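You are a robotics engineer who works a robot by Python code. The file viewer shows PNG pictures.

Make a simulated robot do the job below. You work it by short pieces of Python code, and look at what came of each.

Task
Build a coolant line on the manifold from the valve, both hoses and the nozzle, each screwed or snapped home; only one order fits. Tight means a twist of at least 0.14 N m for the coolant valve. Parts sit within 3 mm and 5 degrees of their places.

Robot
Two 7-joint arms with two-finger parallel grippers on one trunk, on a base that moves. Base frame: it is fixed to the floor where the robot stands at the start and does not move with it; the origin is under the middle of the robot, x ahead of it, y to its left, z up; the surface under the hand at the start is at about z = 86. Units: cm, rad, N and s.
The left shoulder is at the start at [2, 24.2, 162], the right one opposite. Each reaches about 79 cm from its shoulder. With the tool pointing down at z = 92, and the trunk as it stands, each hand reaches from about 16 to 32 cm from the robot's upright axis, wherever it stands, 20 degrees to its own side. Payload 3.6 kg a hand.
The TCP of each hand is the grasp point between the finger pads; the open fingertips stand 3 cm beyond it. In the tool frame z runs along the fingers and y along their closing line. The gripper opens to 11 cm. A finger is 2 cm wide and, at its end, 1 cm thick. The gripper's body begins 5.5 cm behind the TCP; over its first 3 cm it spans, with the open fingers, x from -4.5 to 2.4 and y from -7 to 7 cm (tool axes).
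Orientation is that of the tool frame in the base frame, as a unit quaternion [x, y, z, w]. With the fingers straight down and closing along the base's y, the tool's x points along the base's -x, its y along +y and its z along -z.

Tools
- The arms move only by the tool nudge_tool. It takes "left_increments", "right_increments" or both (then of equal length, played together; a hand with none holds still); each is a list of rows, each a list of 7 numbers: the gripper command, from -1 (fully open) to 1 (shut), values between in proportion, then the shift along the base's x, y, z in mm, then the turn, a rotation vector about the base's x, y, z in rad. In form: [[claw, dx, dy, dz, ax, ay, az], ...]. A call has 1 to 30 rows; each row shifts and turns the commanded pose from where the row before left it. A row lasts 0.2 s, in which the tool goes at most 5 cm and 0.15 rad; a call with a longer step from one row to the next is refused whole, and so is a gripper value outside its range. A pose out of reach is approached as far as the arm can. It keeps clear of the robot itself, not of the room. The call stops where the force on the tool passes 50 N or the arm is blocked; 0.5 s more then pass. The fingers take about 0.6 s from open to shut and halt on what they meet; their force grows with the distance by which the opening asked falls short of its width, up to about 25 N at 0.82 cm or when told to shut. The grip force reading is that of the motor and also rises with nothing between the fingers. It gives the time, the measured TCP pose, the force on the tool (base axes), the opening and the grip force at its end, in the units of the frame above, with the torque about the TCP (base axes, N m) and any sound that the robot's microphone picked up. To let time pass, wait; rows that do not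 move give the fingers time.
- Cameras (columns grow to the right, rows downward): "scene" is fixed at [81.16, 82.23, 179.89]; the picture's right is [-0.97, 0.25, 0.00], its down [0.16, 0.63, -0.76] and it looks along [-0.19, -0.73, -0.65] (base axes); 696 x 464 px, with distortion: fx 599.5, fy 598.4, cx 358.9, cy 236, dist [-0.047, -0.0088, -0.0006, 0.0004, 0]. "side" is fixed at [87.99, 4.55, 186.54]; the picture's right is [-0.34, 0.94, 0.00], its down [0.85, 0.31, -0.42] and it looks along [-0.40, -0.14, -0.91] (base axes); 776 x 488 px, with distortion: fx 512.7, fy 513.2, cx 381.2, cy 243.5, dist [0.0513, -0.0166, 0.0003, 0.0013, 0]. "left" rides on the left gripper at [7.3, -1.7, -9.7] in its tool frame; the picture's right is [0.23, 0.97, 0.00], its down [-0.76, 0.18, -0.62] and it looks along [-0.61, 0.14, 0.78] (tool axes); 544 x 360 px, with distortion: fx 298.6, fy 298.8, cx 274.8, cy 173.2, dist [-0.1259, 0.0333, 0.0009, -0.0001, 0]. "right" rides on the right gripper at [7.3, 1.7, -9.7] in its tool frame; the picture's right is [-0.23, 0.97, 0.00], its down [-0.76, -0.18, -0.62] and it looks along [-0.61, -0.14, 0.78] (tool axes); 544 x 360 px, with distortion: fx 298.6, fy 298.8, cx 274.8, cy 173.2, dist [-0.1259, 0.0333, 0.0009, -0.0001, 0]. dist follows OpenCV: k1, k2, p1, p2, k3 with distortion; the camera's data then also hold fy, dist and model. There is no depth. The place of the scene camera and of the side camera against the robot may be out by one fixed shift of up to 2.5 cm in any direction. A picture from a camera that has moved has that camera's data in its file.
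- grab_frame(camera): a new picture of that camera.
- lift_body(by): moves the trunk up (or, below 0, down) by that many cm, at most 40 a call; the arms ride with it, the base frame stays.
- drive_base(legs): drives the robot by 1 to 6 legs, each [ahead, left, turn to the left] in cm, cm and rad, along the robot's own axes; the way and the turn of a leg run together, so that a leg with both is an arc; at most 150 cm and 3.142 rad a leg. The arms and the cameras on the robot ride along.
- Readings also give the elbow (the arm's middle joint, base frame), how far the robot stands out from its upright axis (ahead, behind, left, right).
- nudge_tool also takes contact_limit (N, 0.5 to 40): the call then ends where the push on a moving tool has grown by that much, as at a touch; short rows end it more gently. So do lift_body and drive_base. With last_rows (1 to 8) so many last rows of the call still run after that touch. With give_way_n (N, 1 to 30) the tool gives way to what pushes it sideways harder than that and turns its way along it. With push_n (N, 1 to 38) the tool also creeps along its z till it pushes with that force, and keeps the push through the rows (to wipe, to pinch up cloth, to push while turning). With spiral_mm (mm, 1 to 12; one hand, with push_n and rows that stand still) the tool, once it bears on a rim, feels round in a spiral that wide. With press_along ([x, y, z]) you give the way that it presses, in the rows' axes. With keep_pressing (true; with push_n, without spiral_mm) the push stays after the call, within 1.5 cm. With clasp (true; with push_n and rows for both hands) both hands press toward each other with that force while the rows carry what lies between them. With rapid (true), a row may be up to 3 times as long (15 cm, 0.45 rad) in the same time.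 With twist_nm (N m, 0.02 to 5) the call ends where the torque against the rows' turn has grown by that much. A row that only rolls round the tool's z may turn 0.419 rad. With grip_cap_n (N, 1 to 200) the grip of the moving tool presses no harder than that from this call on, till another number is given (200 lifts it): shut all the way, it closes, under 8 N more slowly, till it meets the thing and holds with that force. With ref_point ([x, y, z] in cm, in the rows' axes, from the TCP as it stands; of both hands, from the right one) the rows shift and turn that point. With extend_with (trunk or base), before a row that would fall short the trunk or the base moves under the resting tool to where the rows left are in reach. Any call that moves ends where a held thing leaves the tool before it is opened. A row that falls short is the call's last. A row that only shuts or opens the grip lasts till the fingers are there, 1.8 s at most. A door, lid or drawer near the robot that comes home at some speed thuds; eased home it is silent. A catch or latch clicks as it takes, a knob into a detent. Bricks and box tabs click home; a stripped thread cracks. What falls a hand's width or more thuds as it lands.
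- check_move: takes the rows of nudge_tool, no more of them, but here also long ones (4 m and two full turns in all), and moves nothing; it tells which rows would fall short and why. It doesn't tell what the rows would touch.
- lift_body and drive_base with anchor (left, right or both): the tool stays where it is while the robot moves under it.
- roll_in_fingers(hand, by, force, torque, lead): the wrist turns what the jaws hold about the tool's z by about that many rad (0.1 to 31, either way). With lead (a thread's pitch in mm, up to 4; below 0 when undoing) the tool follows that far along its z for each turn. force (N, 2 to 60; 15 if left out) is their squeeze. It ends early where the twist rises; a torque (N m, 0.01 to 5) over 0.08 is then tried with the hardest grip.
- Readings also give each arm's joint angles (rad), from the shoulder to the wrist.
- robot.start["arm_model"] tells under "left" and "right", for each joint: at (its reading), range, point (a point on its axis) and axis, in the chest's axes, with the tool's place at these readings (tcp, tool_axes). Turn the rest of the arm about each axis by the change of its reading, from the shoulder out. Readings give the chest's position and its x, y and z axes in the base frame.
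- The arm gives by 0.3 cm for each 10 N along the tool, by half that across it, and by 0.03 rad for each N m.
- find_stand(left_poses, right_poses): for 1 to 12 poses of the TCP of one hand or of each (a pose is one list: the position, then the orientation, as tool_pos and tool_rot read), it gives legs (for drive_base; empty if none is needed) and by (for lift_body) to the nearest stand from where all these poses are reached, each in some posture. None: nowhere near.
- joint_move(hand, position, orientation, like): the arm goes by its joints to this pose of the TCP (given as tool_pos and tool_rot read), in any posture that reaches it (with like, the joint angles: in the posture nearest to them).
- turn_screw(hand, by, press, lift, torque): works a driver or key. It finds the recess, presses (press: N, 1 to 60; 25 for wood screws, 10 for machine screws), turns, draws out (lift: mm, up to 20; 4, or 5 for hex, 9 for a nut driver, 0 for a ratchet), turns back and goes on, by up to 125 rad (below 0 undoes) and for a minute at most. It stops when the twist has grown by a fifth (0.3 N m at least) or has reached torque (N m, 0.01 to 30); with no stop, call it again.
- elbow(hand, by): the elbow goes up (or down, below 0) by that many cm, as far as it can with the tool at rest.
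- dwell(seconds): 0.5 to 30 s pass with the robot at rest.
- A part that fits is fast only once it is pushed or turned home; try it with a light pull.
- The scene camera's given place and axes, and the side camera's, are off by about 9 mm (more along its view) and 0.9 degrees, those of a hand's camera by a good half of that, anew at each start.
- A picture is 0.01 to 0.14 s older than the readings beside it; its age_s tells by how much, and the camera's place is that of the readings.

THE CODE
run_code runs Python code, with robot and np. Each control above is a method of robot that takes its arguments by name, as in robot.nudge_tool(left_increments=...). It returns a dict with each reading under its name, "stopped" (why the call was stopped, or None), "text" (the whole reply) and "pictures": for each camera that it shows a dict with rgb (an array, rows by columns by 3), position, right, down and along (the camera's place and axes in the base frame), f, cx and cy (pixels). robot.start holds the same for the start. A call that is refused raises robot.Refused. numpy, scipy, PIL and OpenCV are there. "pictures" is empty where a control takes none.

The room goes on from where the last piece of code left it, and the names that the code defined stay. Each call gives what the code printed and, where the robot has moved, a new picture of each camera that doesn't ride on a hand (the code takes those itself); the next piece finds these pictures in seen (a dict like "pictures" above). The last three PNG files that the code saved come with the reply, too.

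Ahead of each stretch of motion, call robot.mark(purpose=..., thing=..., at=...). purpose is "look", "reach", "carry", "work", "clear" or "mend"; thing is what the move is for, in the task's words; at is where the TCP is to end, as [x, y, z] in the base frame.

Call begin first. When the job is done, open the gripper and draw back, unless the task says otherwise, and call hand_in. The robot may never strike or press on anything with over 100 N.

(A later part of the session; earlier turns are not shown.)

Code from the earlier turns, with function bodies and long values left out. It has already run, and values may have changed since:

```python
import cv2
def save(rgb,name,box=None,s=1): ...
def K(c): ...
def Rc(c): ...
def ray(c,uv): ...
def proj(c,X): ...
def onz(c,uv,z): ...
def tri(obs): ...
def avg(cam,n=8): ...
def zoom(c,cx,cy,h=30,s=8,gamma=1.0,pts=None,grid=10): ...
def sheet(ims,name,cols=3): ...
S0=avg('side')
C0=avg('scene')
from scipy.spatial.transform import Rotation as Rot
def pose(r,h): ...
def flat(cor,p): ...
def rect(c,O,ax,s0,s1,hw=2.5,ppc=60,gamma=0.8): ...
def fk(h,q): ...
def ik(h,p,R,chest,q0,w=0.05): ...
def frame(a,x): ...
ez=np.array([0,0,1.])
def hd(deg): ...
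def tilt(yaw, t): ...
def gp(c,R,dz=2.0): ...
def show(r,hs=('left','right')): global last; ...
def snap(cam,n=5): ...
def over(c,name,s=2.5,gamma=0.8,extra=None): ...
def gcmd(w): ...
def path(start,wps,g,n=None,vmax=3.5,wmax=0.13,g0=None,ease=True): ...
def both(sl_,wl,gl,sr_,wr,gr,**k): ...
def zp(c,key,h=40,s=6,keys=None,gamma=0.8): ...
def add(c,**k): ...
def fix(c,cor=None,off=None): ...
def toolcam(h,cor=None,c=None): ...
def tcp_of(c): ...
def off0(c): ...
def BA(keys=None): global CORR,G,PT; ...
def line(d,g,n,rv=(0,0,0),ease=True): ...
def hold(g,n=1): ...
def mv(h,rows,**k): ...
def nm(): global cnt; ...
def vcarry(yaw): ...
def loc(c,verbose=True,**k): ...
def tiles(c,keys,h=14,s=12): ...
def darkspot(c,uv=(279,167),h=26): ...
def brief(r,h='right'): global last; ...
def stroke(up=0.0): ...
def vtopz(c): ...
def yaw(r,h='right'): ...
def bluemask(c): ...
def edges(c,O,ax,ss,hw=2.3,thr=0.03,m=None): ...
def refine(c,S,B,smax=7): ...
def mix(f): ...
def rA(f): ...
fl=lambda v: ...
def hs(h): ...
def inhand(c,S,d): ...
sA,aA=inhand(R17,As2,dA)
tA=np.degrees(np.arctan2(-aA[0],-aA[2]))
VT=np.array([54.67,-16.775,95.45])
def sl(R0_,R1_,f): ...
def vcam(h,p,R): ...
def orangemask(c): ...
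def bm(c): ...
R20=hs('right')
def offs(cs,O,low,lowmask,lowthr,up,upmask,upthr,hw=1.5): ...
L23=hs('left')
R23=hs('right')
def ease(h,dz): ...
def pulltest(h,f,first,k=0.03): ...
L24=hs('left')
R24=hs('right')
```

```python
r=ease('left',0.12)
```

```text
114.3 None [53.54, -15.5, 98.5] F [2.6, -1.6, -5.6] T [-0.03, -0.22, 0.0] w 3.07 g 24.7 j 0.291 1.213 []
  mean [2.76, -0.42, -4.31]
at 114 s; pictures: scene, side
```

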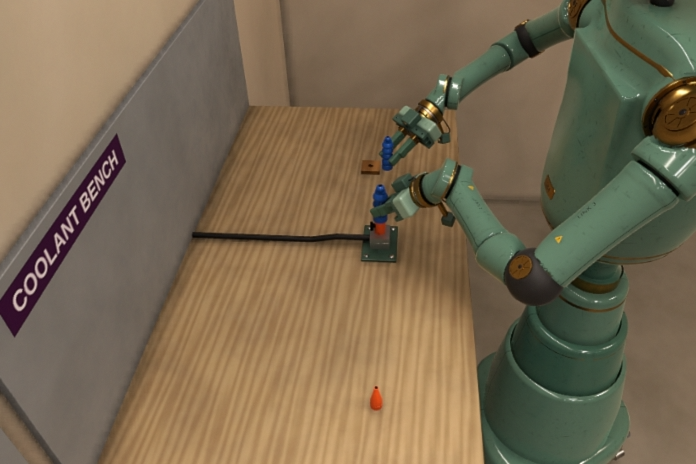

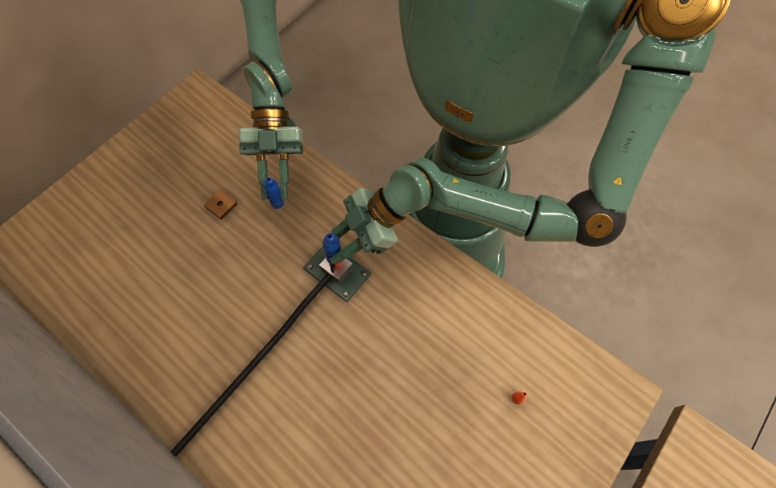

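```python
NZ=np.array([66.71,24.29,86.08]); RN=tilt(-48,35); hN=hd(-48)
pNg=NZ-1.1*hN+[0,0,3.3]; pNp=pNg-4*hN+[0,0,6]
pl,Rl=pose(last,'left'); g=gcmd(5.2)
pc=pl-4.5*hN+[0,0,2.5]
a1=line([0,0,-0.15],gcmd(3.0),1)+hold(g,2)+line(pc-pl,g,3,ease=False)
a2=path((pc,Rl),[([60.5,21,100],sl(Rl,RN,.8)),(pNp,RN)],gcmd(4.6),vmax=3.8)
t=robot.check_move(left_increments=a1+a2)['text']; print(t,len(a2))
if 'every row' in t:
    robot.mark(purpose='clear',thing='thick hose',at=fl(pc))
    r=mv('left',a1)
    if not r['stopped'] and 'heard' not in r:
        robot.mark(purpose='reach',thing='nozzle',at=fl(pNg))
        r=mv('left',a2)
    L25=hs('left');R25=hs('right');S25=snap('side');C25=snap('scene'); print(tcp_of(L25)[0]-pNp)
    sheet([rect(L25,NZ,ez,-2,9),rect(R25,VT,ez,-4,9,ppc=55),rect(C25,VT,ez,-4,9,ppc=55),zp(S25,VT+[0,0,7.5],15,10),zp(C25,VT+[0,0,7.5],15,10)],nm(),5)
    zp(L25,NZ+[0,0,3],60,7).save(nm())
```

```text
every row is in reach 14
t 116.0 stopped None
  left [50.53, -12.3, 100.98] [0.368, 0.828, -0.176, 0.384] F [-0.9, -0.3, -0.4] T [0.0, 0.0, 0.03] w 5.19 g 0.2 q [0.75, 0.391, -1.319, 1.922, 0.496, -1.285, 1.262] el [40.19, 27.48, 111.81]
   left joints allow a turn about the tool's z of [5.585, -2.269]
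   stops so far 1
  chest [10.68, 0.48, 133.96] [9.19, 0.97, -0.245]
t 119.2 stopped None
  left [63.03, 28.16, 95.27] [0.384, 0.873, -0.124, 0.272] F [0.4, 0.1, 0.6] T [0.02, -0.01, -0.02] w 4.59 g 0.1 q [0.895, 1.26, -1.426, 1.623, 1.665, -0.527, -0.202] el [34.69, 49.06, 126.1]
   left joints allow a turn about the tool's z of [2.793, -3.142]
   stops so far 1
  chest [10.7, 0.5, 133.95] [9.19, 0.97, -0.245]
[-0.273  0.054  0.002]
at 119 s; pictures: scene, side, p36.png, p37.png
```

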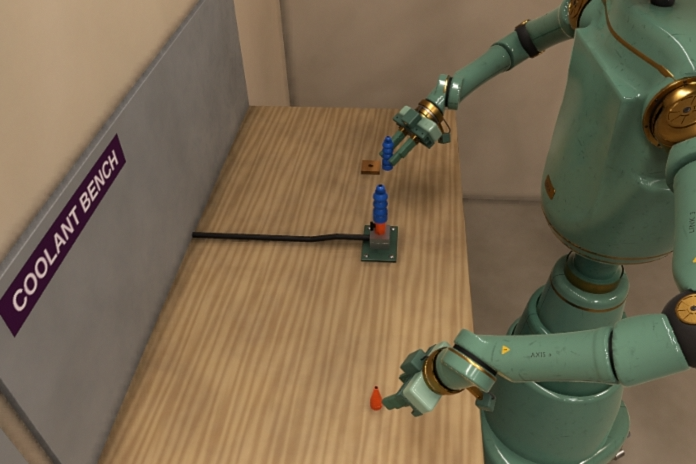

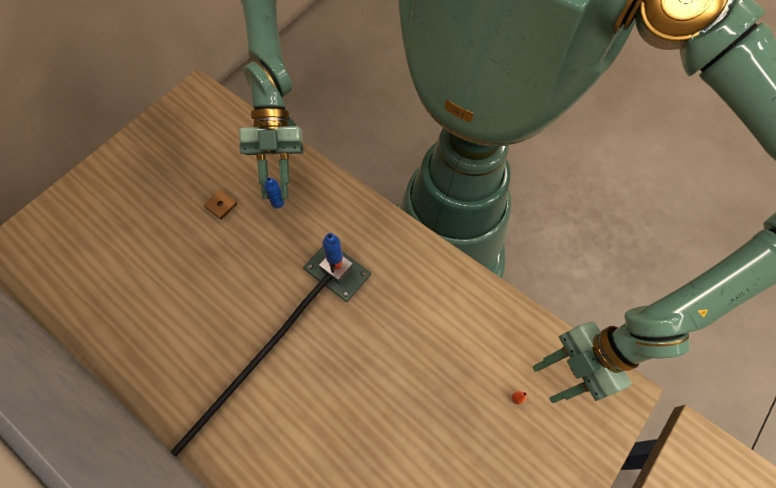

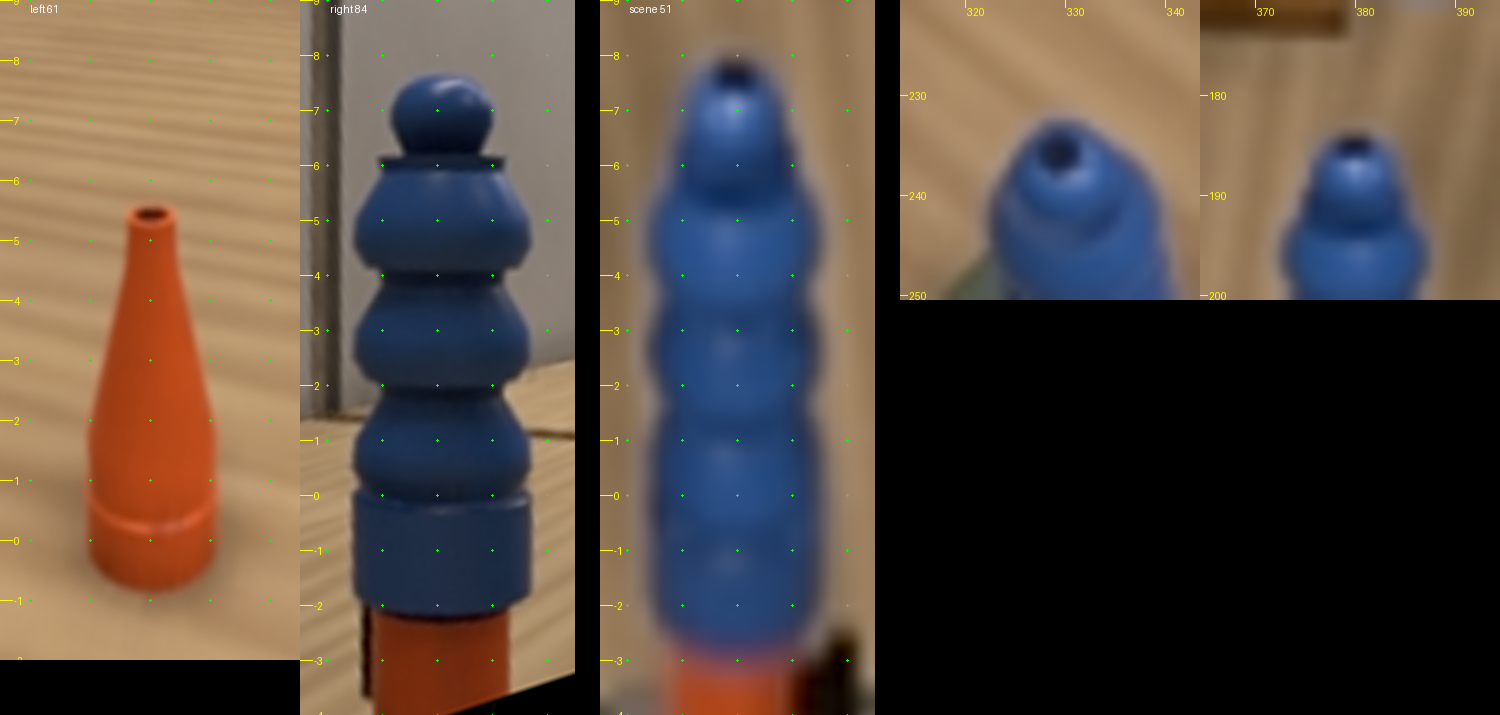

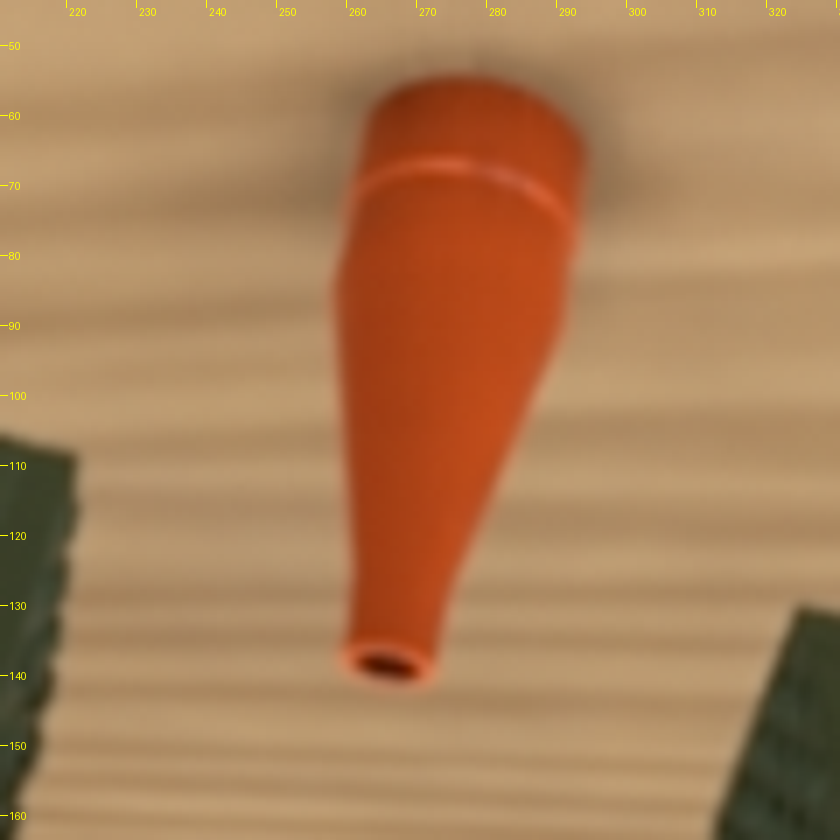

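```python
print(tri([(fix(S25),(329.5,235.7)),(fix(C25),(379.9,185.2))]), tri([(fix(S0),(524,393.4)),(fix(C0),(375.7,387)),(fix(L25),(266,138.7))]))
pNg=NZ+0.03*hd(42)-0.08*hN-1.1*hN+[0,0,3.25]
r=mv('left',path(tcp_of(L25),[(pNg+[0,0,0.8],RN)],gcmd(4.4),n=6))
r=mv('left',line([0,0,-0.8],gcmd(3.8),2),contact_limit=6)
L26=hs('left'); print(tcp_of(L26)[0]-pNg); S26=snap('side');C26=snap('scene')
sheet([rect(L26,NZ,ez,-2,9),zp(S26,NZ+[0,0,2],25,11),zp(C26,NZ+[0,0,2],25,11)],nm(),3)
```

```text
(array([ 54.642, -16.732, 103.086]), [array([-0., -0.]), array([-0., -0.])]) (array([66.718, 24.299, 91.51 ]), [array([0. , 0.1]), array([ 0.1, -0. ]), array([-0.2,  0.1])])
t 120.7 stopped None
  left [66.02, 24.89, 90.01] [0.391, 0.871, -0.123, 0.273] F [0.4, -0.2, 0.5] T [0.03, 0.01, -0.03] w 4.59 g 0.0 q [0.894, 1.047, -1.47, 1.374, 1.71, -0.469, -0.323] el [37.83, 44.75, 122.1]
   left joints allow a turn about the tool's z of [2.618, -4.189]
   stops so far 1
  chest [10.71, 0.49, 133.98] [9.19, 0.97, -0.245]
t 121.7 stopped None
  left [66.09, 25.0, 89.2] [0.391, 0.871, -0.123, 0.273] F [0.0, -0.2, 0.7] T [0.05, 0.04, 0.02] w 3.78 g 0.1 q [0.876, 1.033, -1.464, 1.347, 1.728, -0.459, -0.356] el [38.09, 44.3, 121.72]
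   left joints allow a turn about the tool's z of [2.618, -4.189]
   stops so far 1
  chest [10.69, 0.5, 133.98] [9.19, 0.97, -0.245]
[ 0.063 -0.171 -0.048]
at 122 s; pictures: scene, side, p38.png
```

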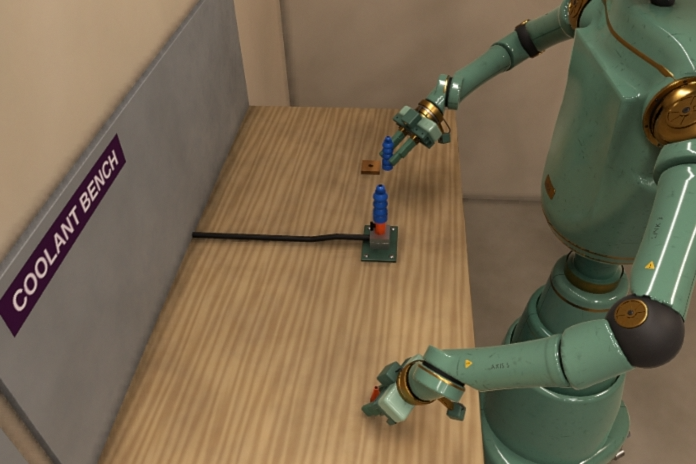

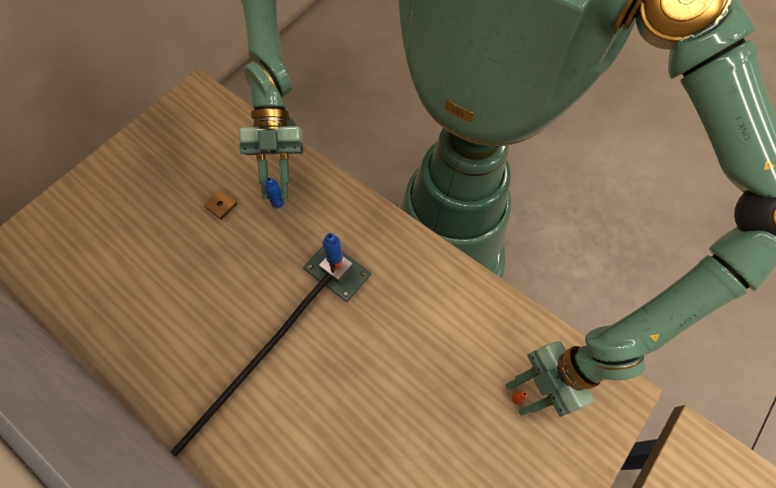

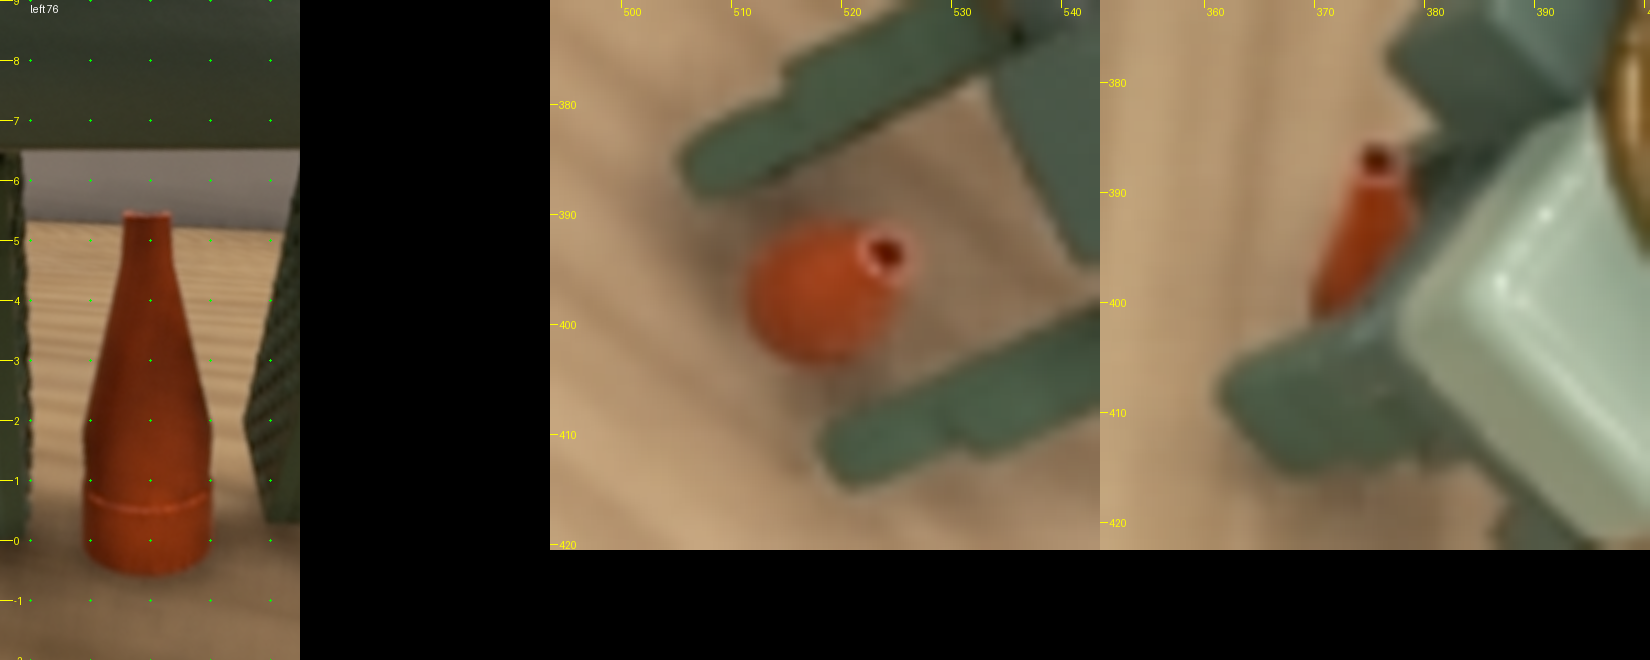

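```python
r=mv('left',hold(gcmd(2.8),1)+hold(gcmd(1.9),1)+hold(1,1))
L27=hs('left')
sN,aN=inhand(L27,NZ-[0,0,0.03],ez); tN=np.degrees(np.arctan2(-aN[0],-aN[2])); print(tN)
BT=np.array([54.67,-16.775,103.05])
RAp=tilt(22,tA); pAh=BT+[0,0,1.6]-RAp.apply(sA); print(pAh)
pNw=np.array([55.5,1.0,111]); RNw=tilt(-52,tN)
print(proj(vcam('left',pNw,RNw),[BT-[0,0,3],BT,BT+[0,0,3],BT+[0,0,10]]))
pl,Rl=tcp_of(L27); pr,Rr=pose(last,'right')
a=line([0,0,2],1,2,ease=False)+path((pl+[0,0,2],Rl),[(pl+[-2,-3.5,10],sl(Rl,RNw,.3)),(pNw,RNw)],1,n=13)
b=hold(1,3)+path((pr,Rr),[((pr+pAh)/2*[1,1,0]+[0,0,pAh[2]+0.3],RAp),(pAh,RAp)],1,n=12)
t=robot.check_move(left_increments=a,right_increments=b)['text']; print(t)
rect(L27,NZ,ez,-2,9).save(nm())
```

```text
t 123.3 stopped None
  left [66.13, 24.97, 89.21] [0.391, 0.87, -0.124, 0.272] F [0.5, 0.0, -0.3] T [0.0, 0.02, 0.05] w 2.09 g 25.0 q [0.876, 1.031, -1.463, 1.346, 1.731, -0.463, -0.358] el [38.09, 44.3, 121.72]
   left_mean force [-0.07, -0.05, 0.01]
   right_mean force [-0.06, 0.16, -0.25]
   left joints allow a turn about the tool's z of [2.618, -4.189]
   stops so far 1
  chest [10.69, 0.5, 133.98] [9.19, 0.97, -0.245]
[1.056 0.02  3.216] [-0.57  -0.    -0.822]
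34.741201170734286
[ 52.815 -17.524 108.558]
[[136.816  77.81 ]
 [127.001 106.514]
 [116.836 137.591]
 [ 92.34  219.248]]
every row is in reach
at 123 s; pictures: scene, side, p39.png
```

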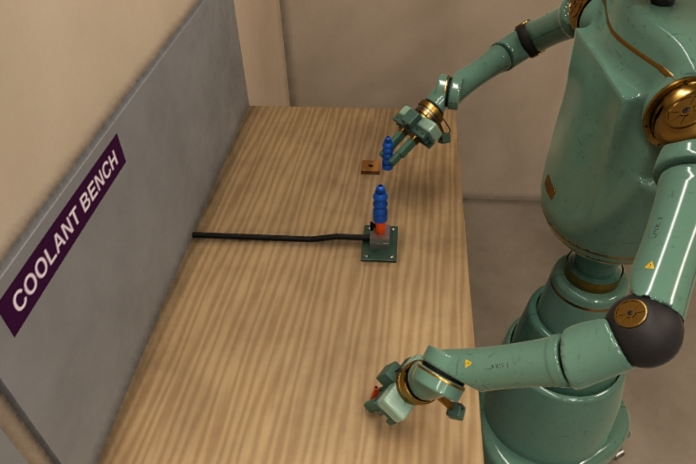

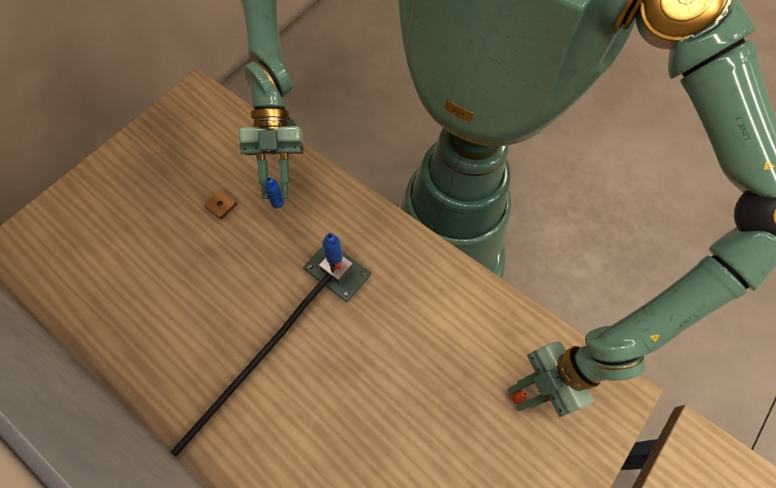

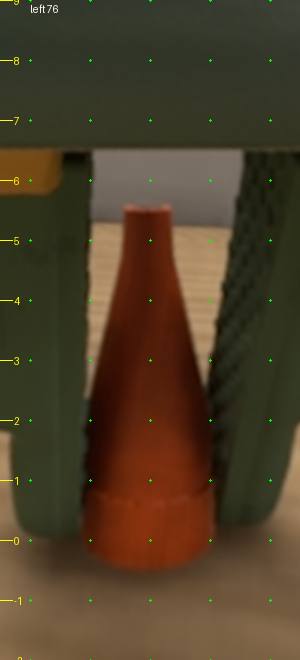

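```python
robot.mark(purpose='carry',thing='thin hose',at=fl(pAh-[0,0,3.1]))
r=show(robot.nudge_tool(left_increments=a,right_increments=b))
L28=hs('left');R28=hs('right'); print(tcp_of(R28)[0]-pAh)
err=offs((L28,R28),BT,[-0.9,-0.75,-0.6],bm,0.03,[2.0,2.3,2.6],bm,0.03); print(err)
for c in (L28,R28): print(edges(c,BT,ez,[-5,-3,2.3,8.1])[0].T)
sheet([rect(L28,BT,ez,-5,11,ppc=55),rect(R28,BT,ez,-5,11,ppc=55)],nm(),5)
```

```text
t 126.9 stopped None
  left [55.52, 0.95, 110.99] [0.418, 0.857, -0.132, 0.27] F [-0.2, 0.7, -0.1] T [-0.01, -0.01, 0.0] w 2.09 g 24.6 q [1.281, 0.822, -1.44, 2.135, 1.295, -1.312, 1.089] el [45.29, 38.07, 126.69]
  right [52.73, -17.61, 108.44] [-0.167, 0.857, 0.095, 0.477] F [-0.5, 0.4, 0.0] T [-0.01, 0.02, 0.02] w 2.49 g 24.5 q [0.497, 0.564, -0.794, 2.11, 0.696, -1.162, 0.749] el [16.36, -41.51, 110.23]
   left joints allow a turn about the tool's z of [4.189, -1.92]
   right joints allow a turn about the tool's z of [2.269, -5.411]
   stops so far 1
  chest [10.69, 0.51, 134.0] [9.19, 0.97, -0.245]
[-0.026 -0.037 -0.094]
left
[[0.04 0.04 0.05]
 [1.66 1.68 1.66]]
[[0.18  0.195 0.19 ]
 [2.44  2.43  2.44 ]]
right
[[0.    0.005 0.015]
 [1.78  1.79  1.71 ]]
[[-0.04  -0.045 -0.045]
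 [ 2.56   2.55   2.53 ]]
[ 0.152 -0.007]
[[-5.    -3.     2.3    8.1  ]
 [ 0.06   0.045  0.195  0.135]
 [ 3.06   3.07   2.43   2.63 ]]
[[ 2.3    8.1  ]
 [-0.045 -0.045]
 [ 2.55   2.53 ]]
at 127 s; pictures: scene, side, p40.png
```

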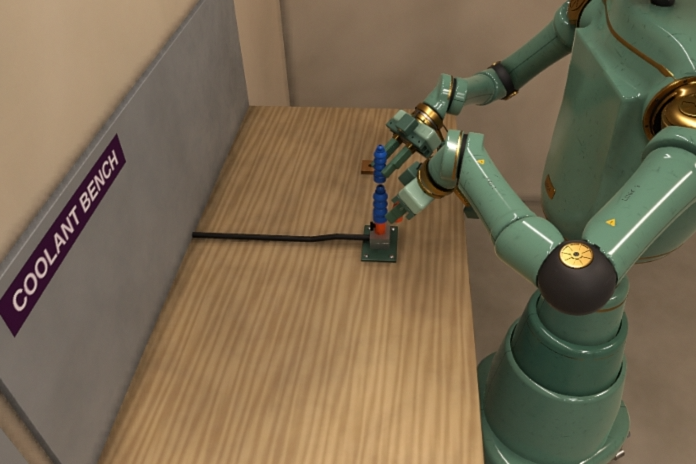

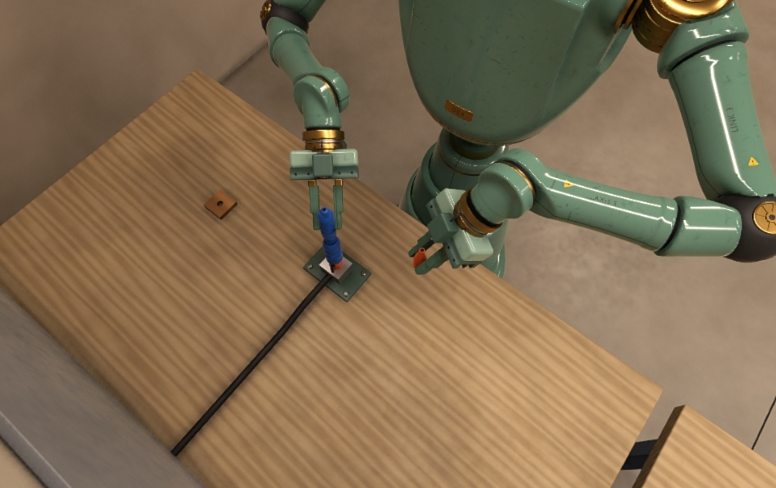

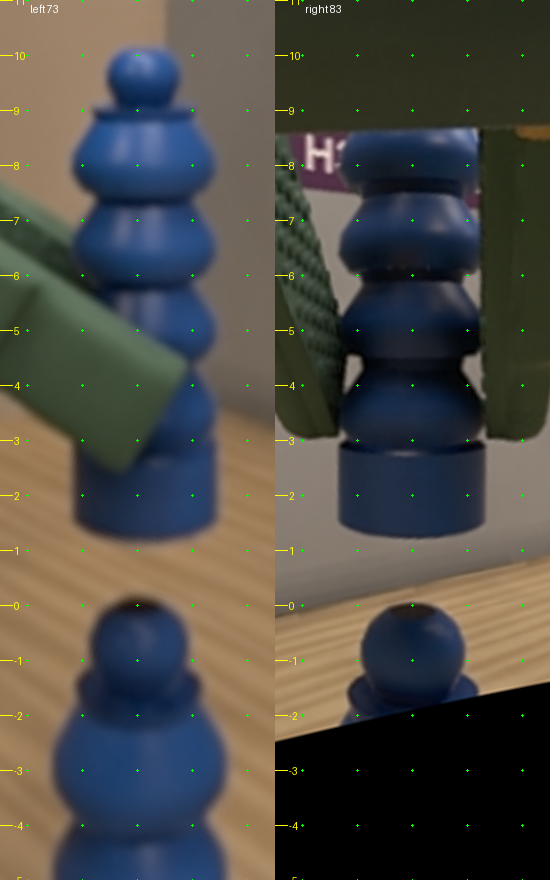

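```python
robot.mark(purpose='work',thing='thin hose',at=fl(pAh-[0,0,3.1]))
r=mv('right',line([-0.09,0,-1.2],1,3,ease=False)+line([0,0,-1.7],1,6,ease=False),contact_limit=7)
if not r['stopped']:
    r=mv('right',hold(1,6),push_n=26,press_along=[0,0,-1])
L29=hs('left');R29=hs('right')
sheet([rect(L29,BT,ez,-5,9,ppc=55),rect(R29,BT,ez,-5,9,ppc=55)],nm(),5)
```

```text
t 129.1 stopped None
  right [52.69, -17.5, 105.63] [-0.166, 0.857, 0.094, 0.478] F [-0.7, 1.1, 0.4] T [0.01, 0.01, -0.02] w 2.49 g 24.3 q [0.447, 0.56, -0.81, 2.059, 0.623, -1.066, 0.709] el [15.45, -40.97, 109.26]
   right joints allow a turn about the tool's z of [2.094, -5.585]
   stops so far 1
  chest [10.69, 0.49, 134.0] [9.19, 0.97, -0.245]
t 130.4 stopped None
  right [52.61, -17.57, 105.4] [-0.164, 0.85, 0.096, 0.49] F [0.3, -1.3, 25.0] T [0.15, -0.4, -0.09] w 2.49 g 24.7 q [0.426, 0.562, -0.805, 2.047, 0.581, -1.007, 0.691] el [15.0, -40.54, 108.94]
   left_mean force [0.0, 0.0, -0.09]
   right_mean force [0.48, -1.28, 18.41]
   right joints allow a turn about the tool's z of [2.094, -5.585]
   heard snap
   stops so far 1
  chest [10.58, 0.38, 134.06] [9.19, 0.97, -0.245]
at 130 s; pictures: scene, side, p41.png
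```

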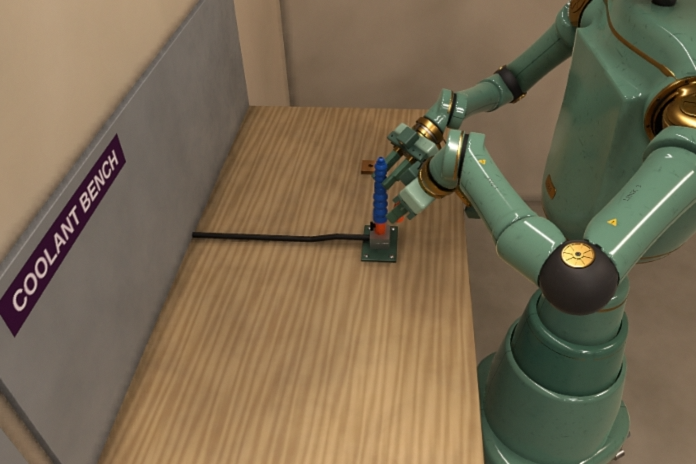

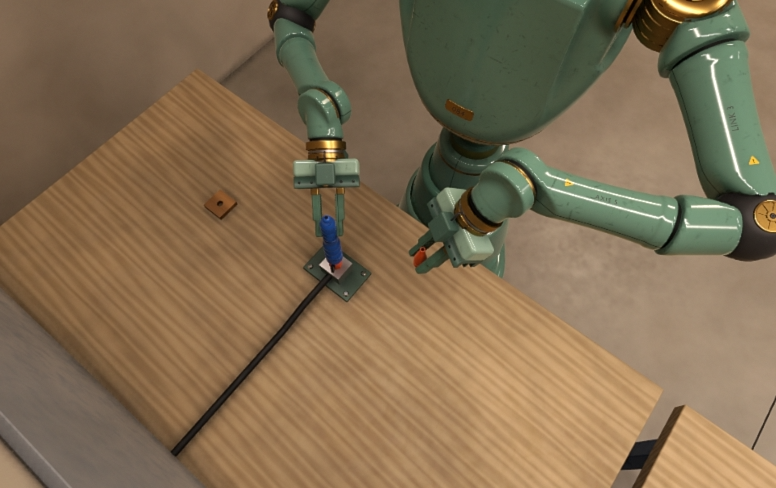

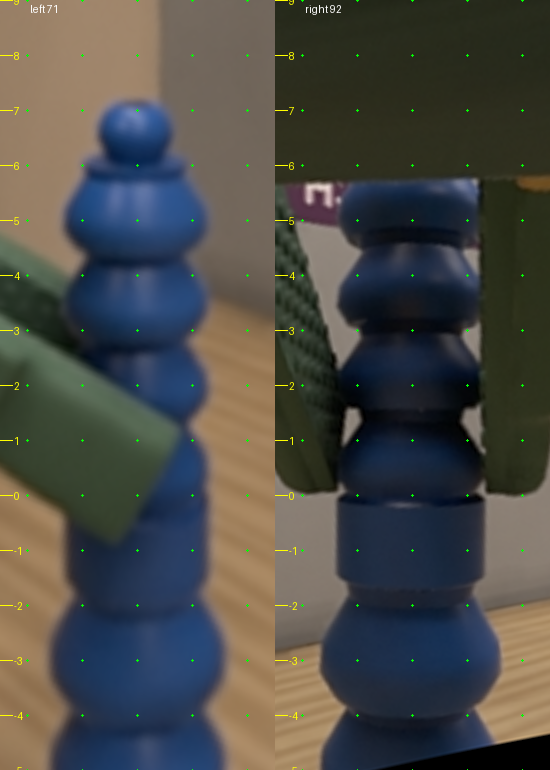

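```python
def pulltest(h,f,first):
    dz=first
    for i in range(3):
        r=ease(h,dz); f2=r[h+'_mean force'][2]
        if 'heard' in r or f2<-2.8 or abs(f2-f)<0.5: return r
        k=float(np.clip(dz/max(f-f2,0.1),0.015,0.055)); f=f2; dz=(f+4.2)*k; print('k',k,'next',dz)
    return r
r=pulltest('right',25.6,0.65)
L30=hs('left');R30=hs('right')
sheet([rect(L30,BT,ez,-12,9,ppc=45),rect(R30,BT,ez,-12,9,ppc=45)],nm(),5)
```

```text
131.5 None [52.65, -17.55, 105.42] F [0.2, -1.5, 10.4] T [0.13, -0.4, -0.04] w 2.49 g 24.8 j 0.56 0.698 []
  mean [1.64, -1.14, 10.24]
k 0.04231770833333333 next 0.6110677083333333
132.6 None [52.8, -17.53, 105.49] F [-0.7, 0.3, 0.4] T [0.04, -0.02, 0.05] w 2.49 g 24.7 j 0.559 0.707 [('heard', 'pop')]
  mean [0.65, 0.48, -0.41]
at 133 s; pictures: scene, side, p42.png
```

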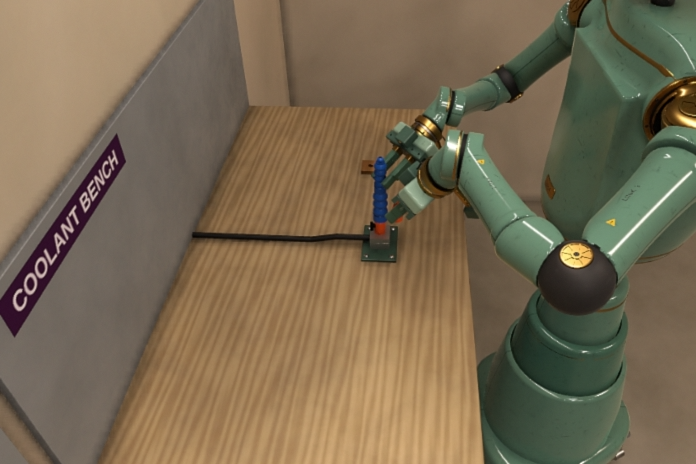

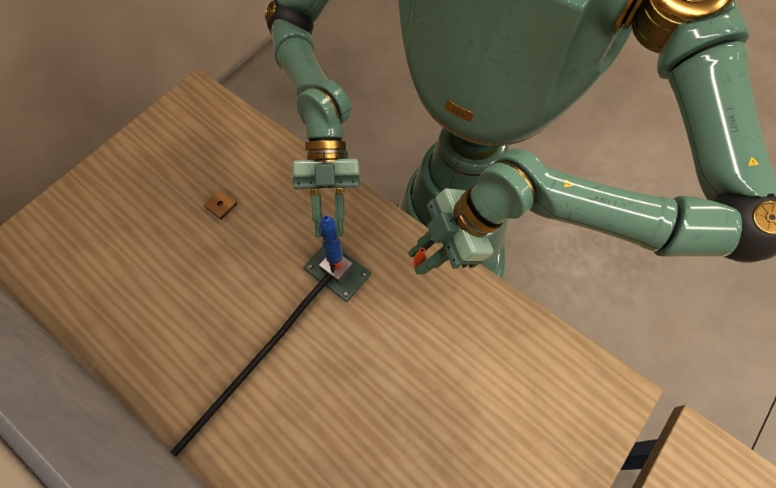

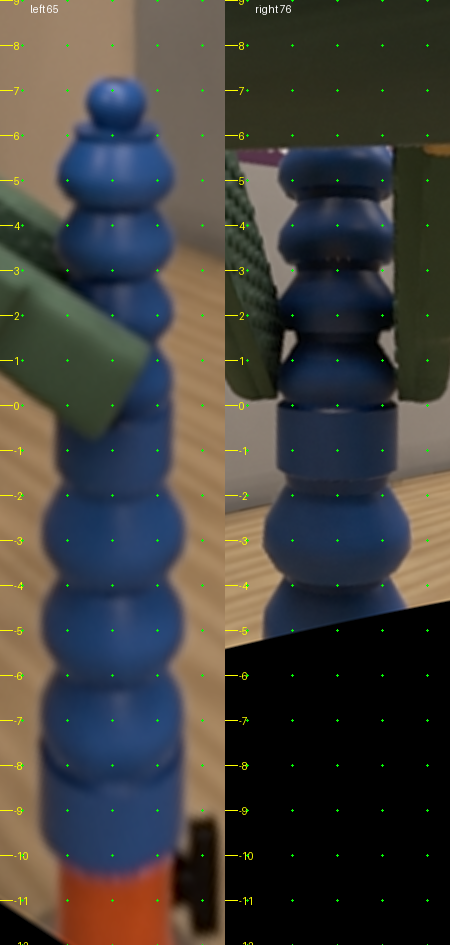

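```python
sheet([zoom(R29,265,55,55,6),zoom(R30,265,55,55,6),zp(L29,BT-[0,0,5],55,6),zoom(L30,*proj(fix(L29),BT-[0,0,5]),55,6,0.8)],nm(),2)
def shift(c1,c2,uv,h=12):
    x,y=int(uv[0]),int(uv[1]); f=lambda c:(bm(c)[max(y-h,0):y+h,x-2*h:x+2*h]).astype(np.float32)
    W=np.eye(2,3,dtype=np.float32); cc,W=cv2.findTransformECC(f(c1),f(c2),W,cv2.MOTION_TRANSLATION); return W[:,2]
for z in (-12,-10,-7,-3,5,6.7): print('L',z,shift(L29,L30,proj(fix(L29),BT+[0,0,z])))
for z in (-3,3): print('R',z,shift(R29,R30,proj(fix(R29),BT+[0,0,z]),22))
```

```text
L -12 [-1.532 -0.016]
L -10 [-1.835 -0.053]
L -7 [-1.931  0.282]
L -3 [-1.534  0.416]
L 5 [-0.662  1.174]
L 6.7 [-0.562  1.405]
R -3 [0.299 0.172]
R 3 [-0.067 -0.116]
at 133 s; pictures: p43.png
```

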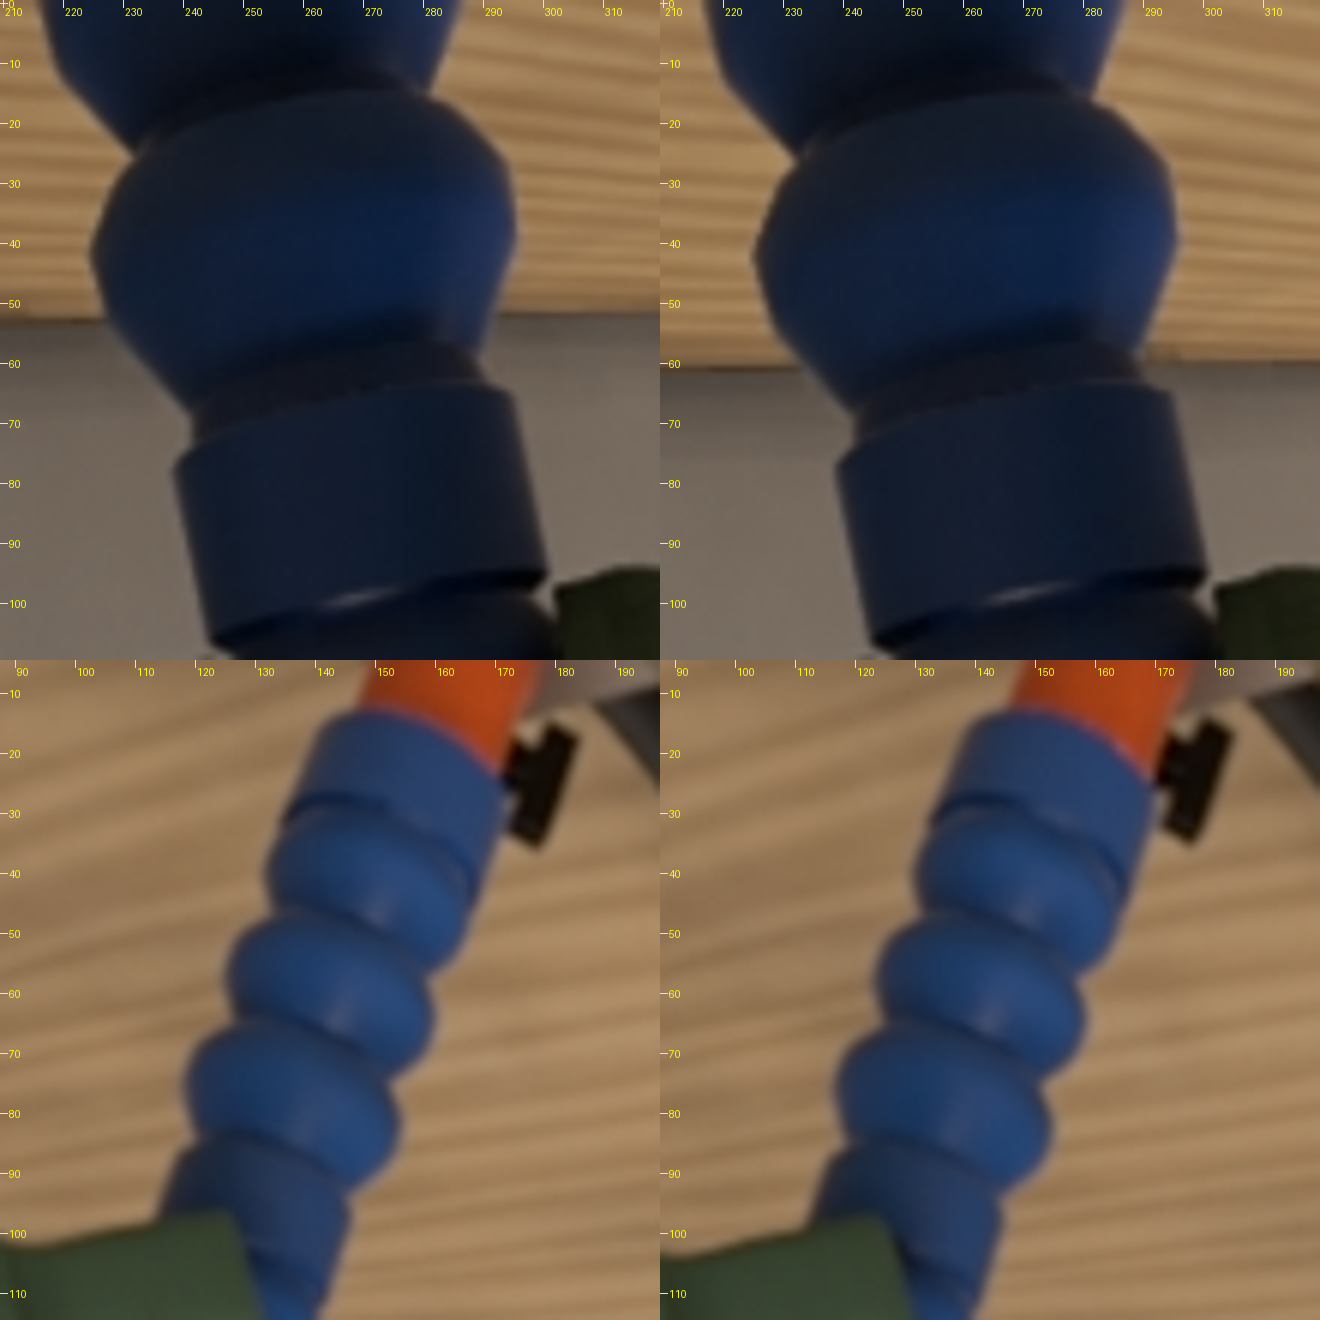

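```python
robot.mark(purpose='mend',thing='both hoses',at=fl(pAh-[0,0,3.1]))
r=mv('right',line([0,0,2.4],1,5))
L31=hs('left');R31=hs('right');S31=snap('side',8);C31=snap('scene',8)
for c in (L31,C31,S31):
    e,n=edges(c,VT,ez,[-3.5,-3,-1.2,-1],hw=1.4,thr=0.3,m=orangemask(c)); print(c['name'],n,e[:,1:].T,edges(c,VT,ez,[1,1.5,3,5,7,15,16.6])[0].T,sep='\n')
sheet([rect(c,VT,ez,-5,18,ppc=42) for c in (L31,R31,C31,S31)],nm(),5)
```

```text
t 134.0 stopped None
  right [52.62, -17.59, 107.88] [-0.165, 0.86, 0.092, 0.475] F [-0.3, 0.0, -0.9] T [-0.03, 0.0, -0.01] w 2.49 g 24.9 q [0.483, 0.564, -0.794, 2.105, 0.686, -1.155, 0.742] el [15.98, -41.21, 109.86]
   right joints allow a turn about the tool's z of [2.269, -5.411]
   stops so far 1
  chest [10.75, 0.36, 133.97] [9.19, 0.97, -0.245]
left
[ 0.963  0.27  -0.   ]
[[0.1  0.1  0.02 0.02]
 [2.58 2.58 2.24 2.28]]
[[ 1.     1.5    3.     5.     7.    15.    16.6  ]
 [-0.095 -0.09  -0.105 -0.085 -0.065  0.01   0.025]
 [ 2.97   3.     3.05   3.05   3.07   2.62   1.37 ]]
scene
[ 0.963 -0.269  0.   ]
[[0.06  0.045 0.025 0.04 ]
 [2.66  2.63  2.15  2.1  ]]
[[ 1.     1.5    3.     5.     7.    15.    16.6  ]
 [-0.16  -0.135 -0.145 -0.115 -0.09  -0.27  -0.255]
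 [ 2.98   2.95   3.01   2.93   2.94   3.     1.95 ]]
side
[ 0.548 -0.837  0.   ]
[[-0.055 -0.045]
 [ 2.29   2.27 ]]
[[ 1.     1.5    3.     5.     7.    15.    16.6  ]
 [ 0.01   0.015  0.02  -0.065 -0.075 -0.     0.07 ]
 [ 3.16   3.21   3.2    2.97   3.01   2.92   2.24 ]]
at 134 s; pictures: scene, side, p44.png
```

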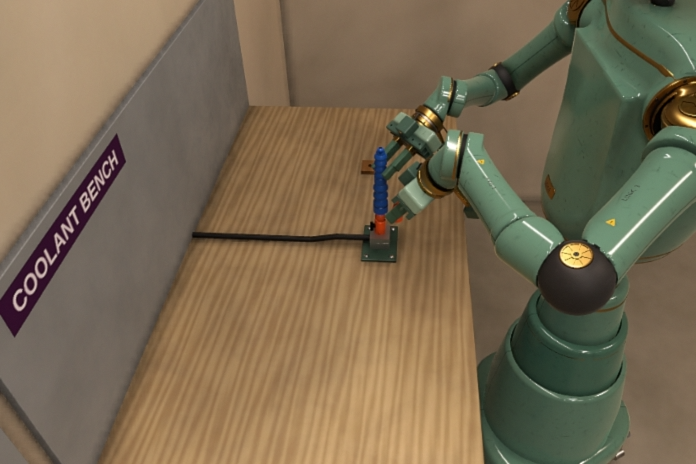

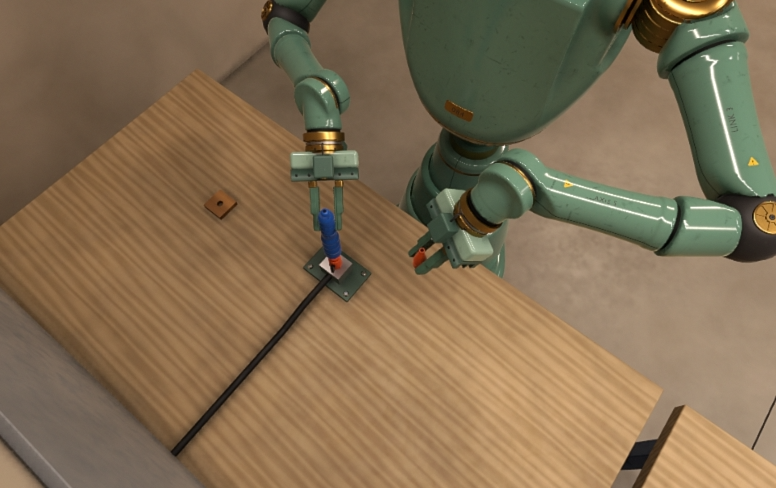

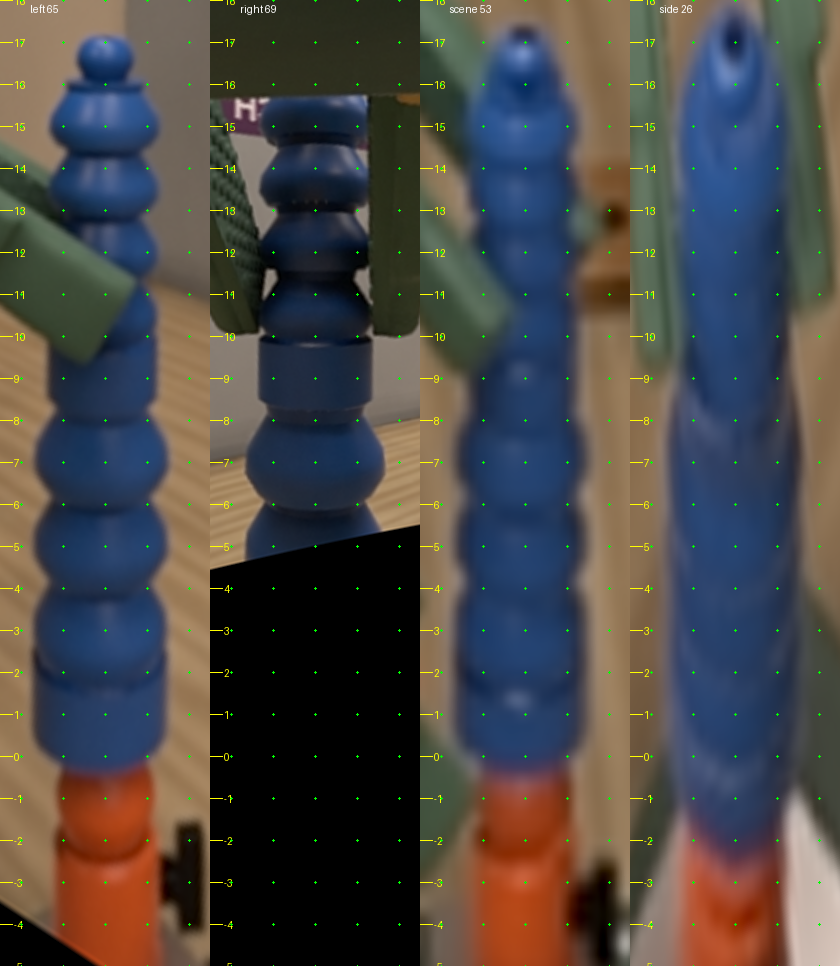

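```python
hA=hd(22); nA=np.cross(ez,hA)
r=mv('right',line(0.03*hA+[0,0.02,-0.25],1,1,-0.008*nA)+line([0,0,-2.05],1,6),contact_limit=7)
def load(h,hv,dF,extra=0,kr=0.0012,kz=0.042,n=3,g=1):
    rows=line(hv*0.004*dF+[0,0,-kz*dF],g,n,np.cross(ez,hv)*kr*dF,ease=False)+hold(g,2)
    if extra: rows=line([0,0,-extra],g,1)+rows
    r=robot.nudge_tool(**{h+'_increments':rows}); brief(r,h)
    z=Rot.from_quat(r[h+'_tool_rot']).apply([0,0,1]); print('  mean',r.get(h+'_mean force'),'pitch',np.degrees(np.arccos(-z[2])).round(2)); return r
if not r['stopped']:
    r=load('right',hA,14,extra=0.15)
    for i in range(3):
        if 'heard' in r or r['right_mean force'][2]>25: break
        r=load('right',hA,4,n=1)
```

```text
t 135.9 stopped None
  right [52.69, -17.5, 105.55] [-0.165, 0.857, 0.094, 0.48] F [0.0, 0.1, -0.6] T [-0.07, -0.03, -0.04] w 2.49 g 24.9 q [0.442, 0.557, -0.806, 2.059, 0.616, -1.061, 0.705] el [15.25, -40.63, 109.46]
   right joints allow a turn about the tool's z of [2.094, -5.585]
   stops so far 1
  chest [10.76, 0.36, 133.97] [9.19, 0.97, -0.245]
137.3 None [52.64, -17.54, 105.35] F [-1.5, -3.7, 12.4] T [0.05, -0.29, -0.02] w 2.49 g 24.8 j 0.555 0.702 [('heard', 'snap')]
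  mean [-1.89, -2.95, 12.31] pitch 58.42
at 137 s; pictures: scene, side
```

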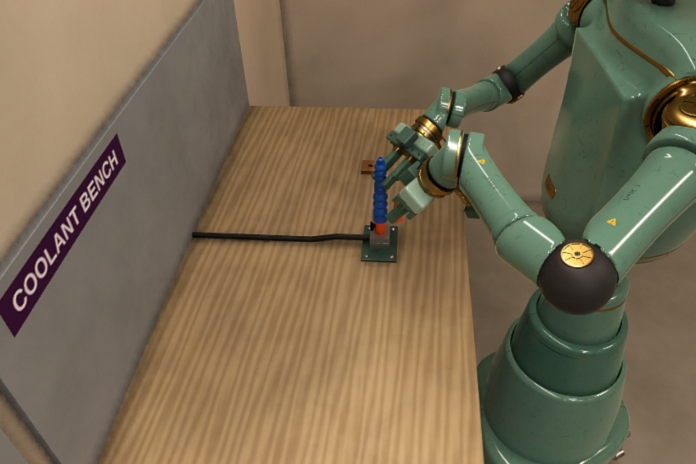

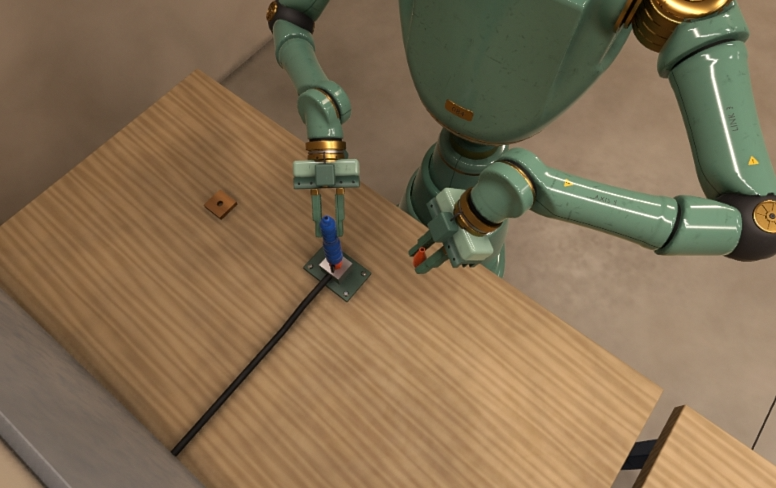

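```python
def step(h,d,rv=(0,0,0),n=3,g=1):
    r=robot.nudge_tool(**{h+'_increments':line(d,g,n,rv,ease=False)+hold(g,3)}); brief(r,h); print('  mean',r.get(h+'_mean force')); return r
r=step('right',np.array([-0.045,-0.06,0.48]),-nA*0.0012*12)
```

```text
138.6 None [52.85, -17.52, 105.24] F [-0.5, -0.4, -0.5] T [-0.07, 0.04, -0.01] w 2.49 g 24.7 j 0.553 0.703 [('heard', 'pop')]
  mean [-0.3, -0.4, -0.52]
at 139 s; pictures: scene, side
```

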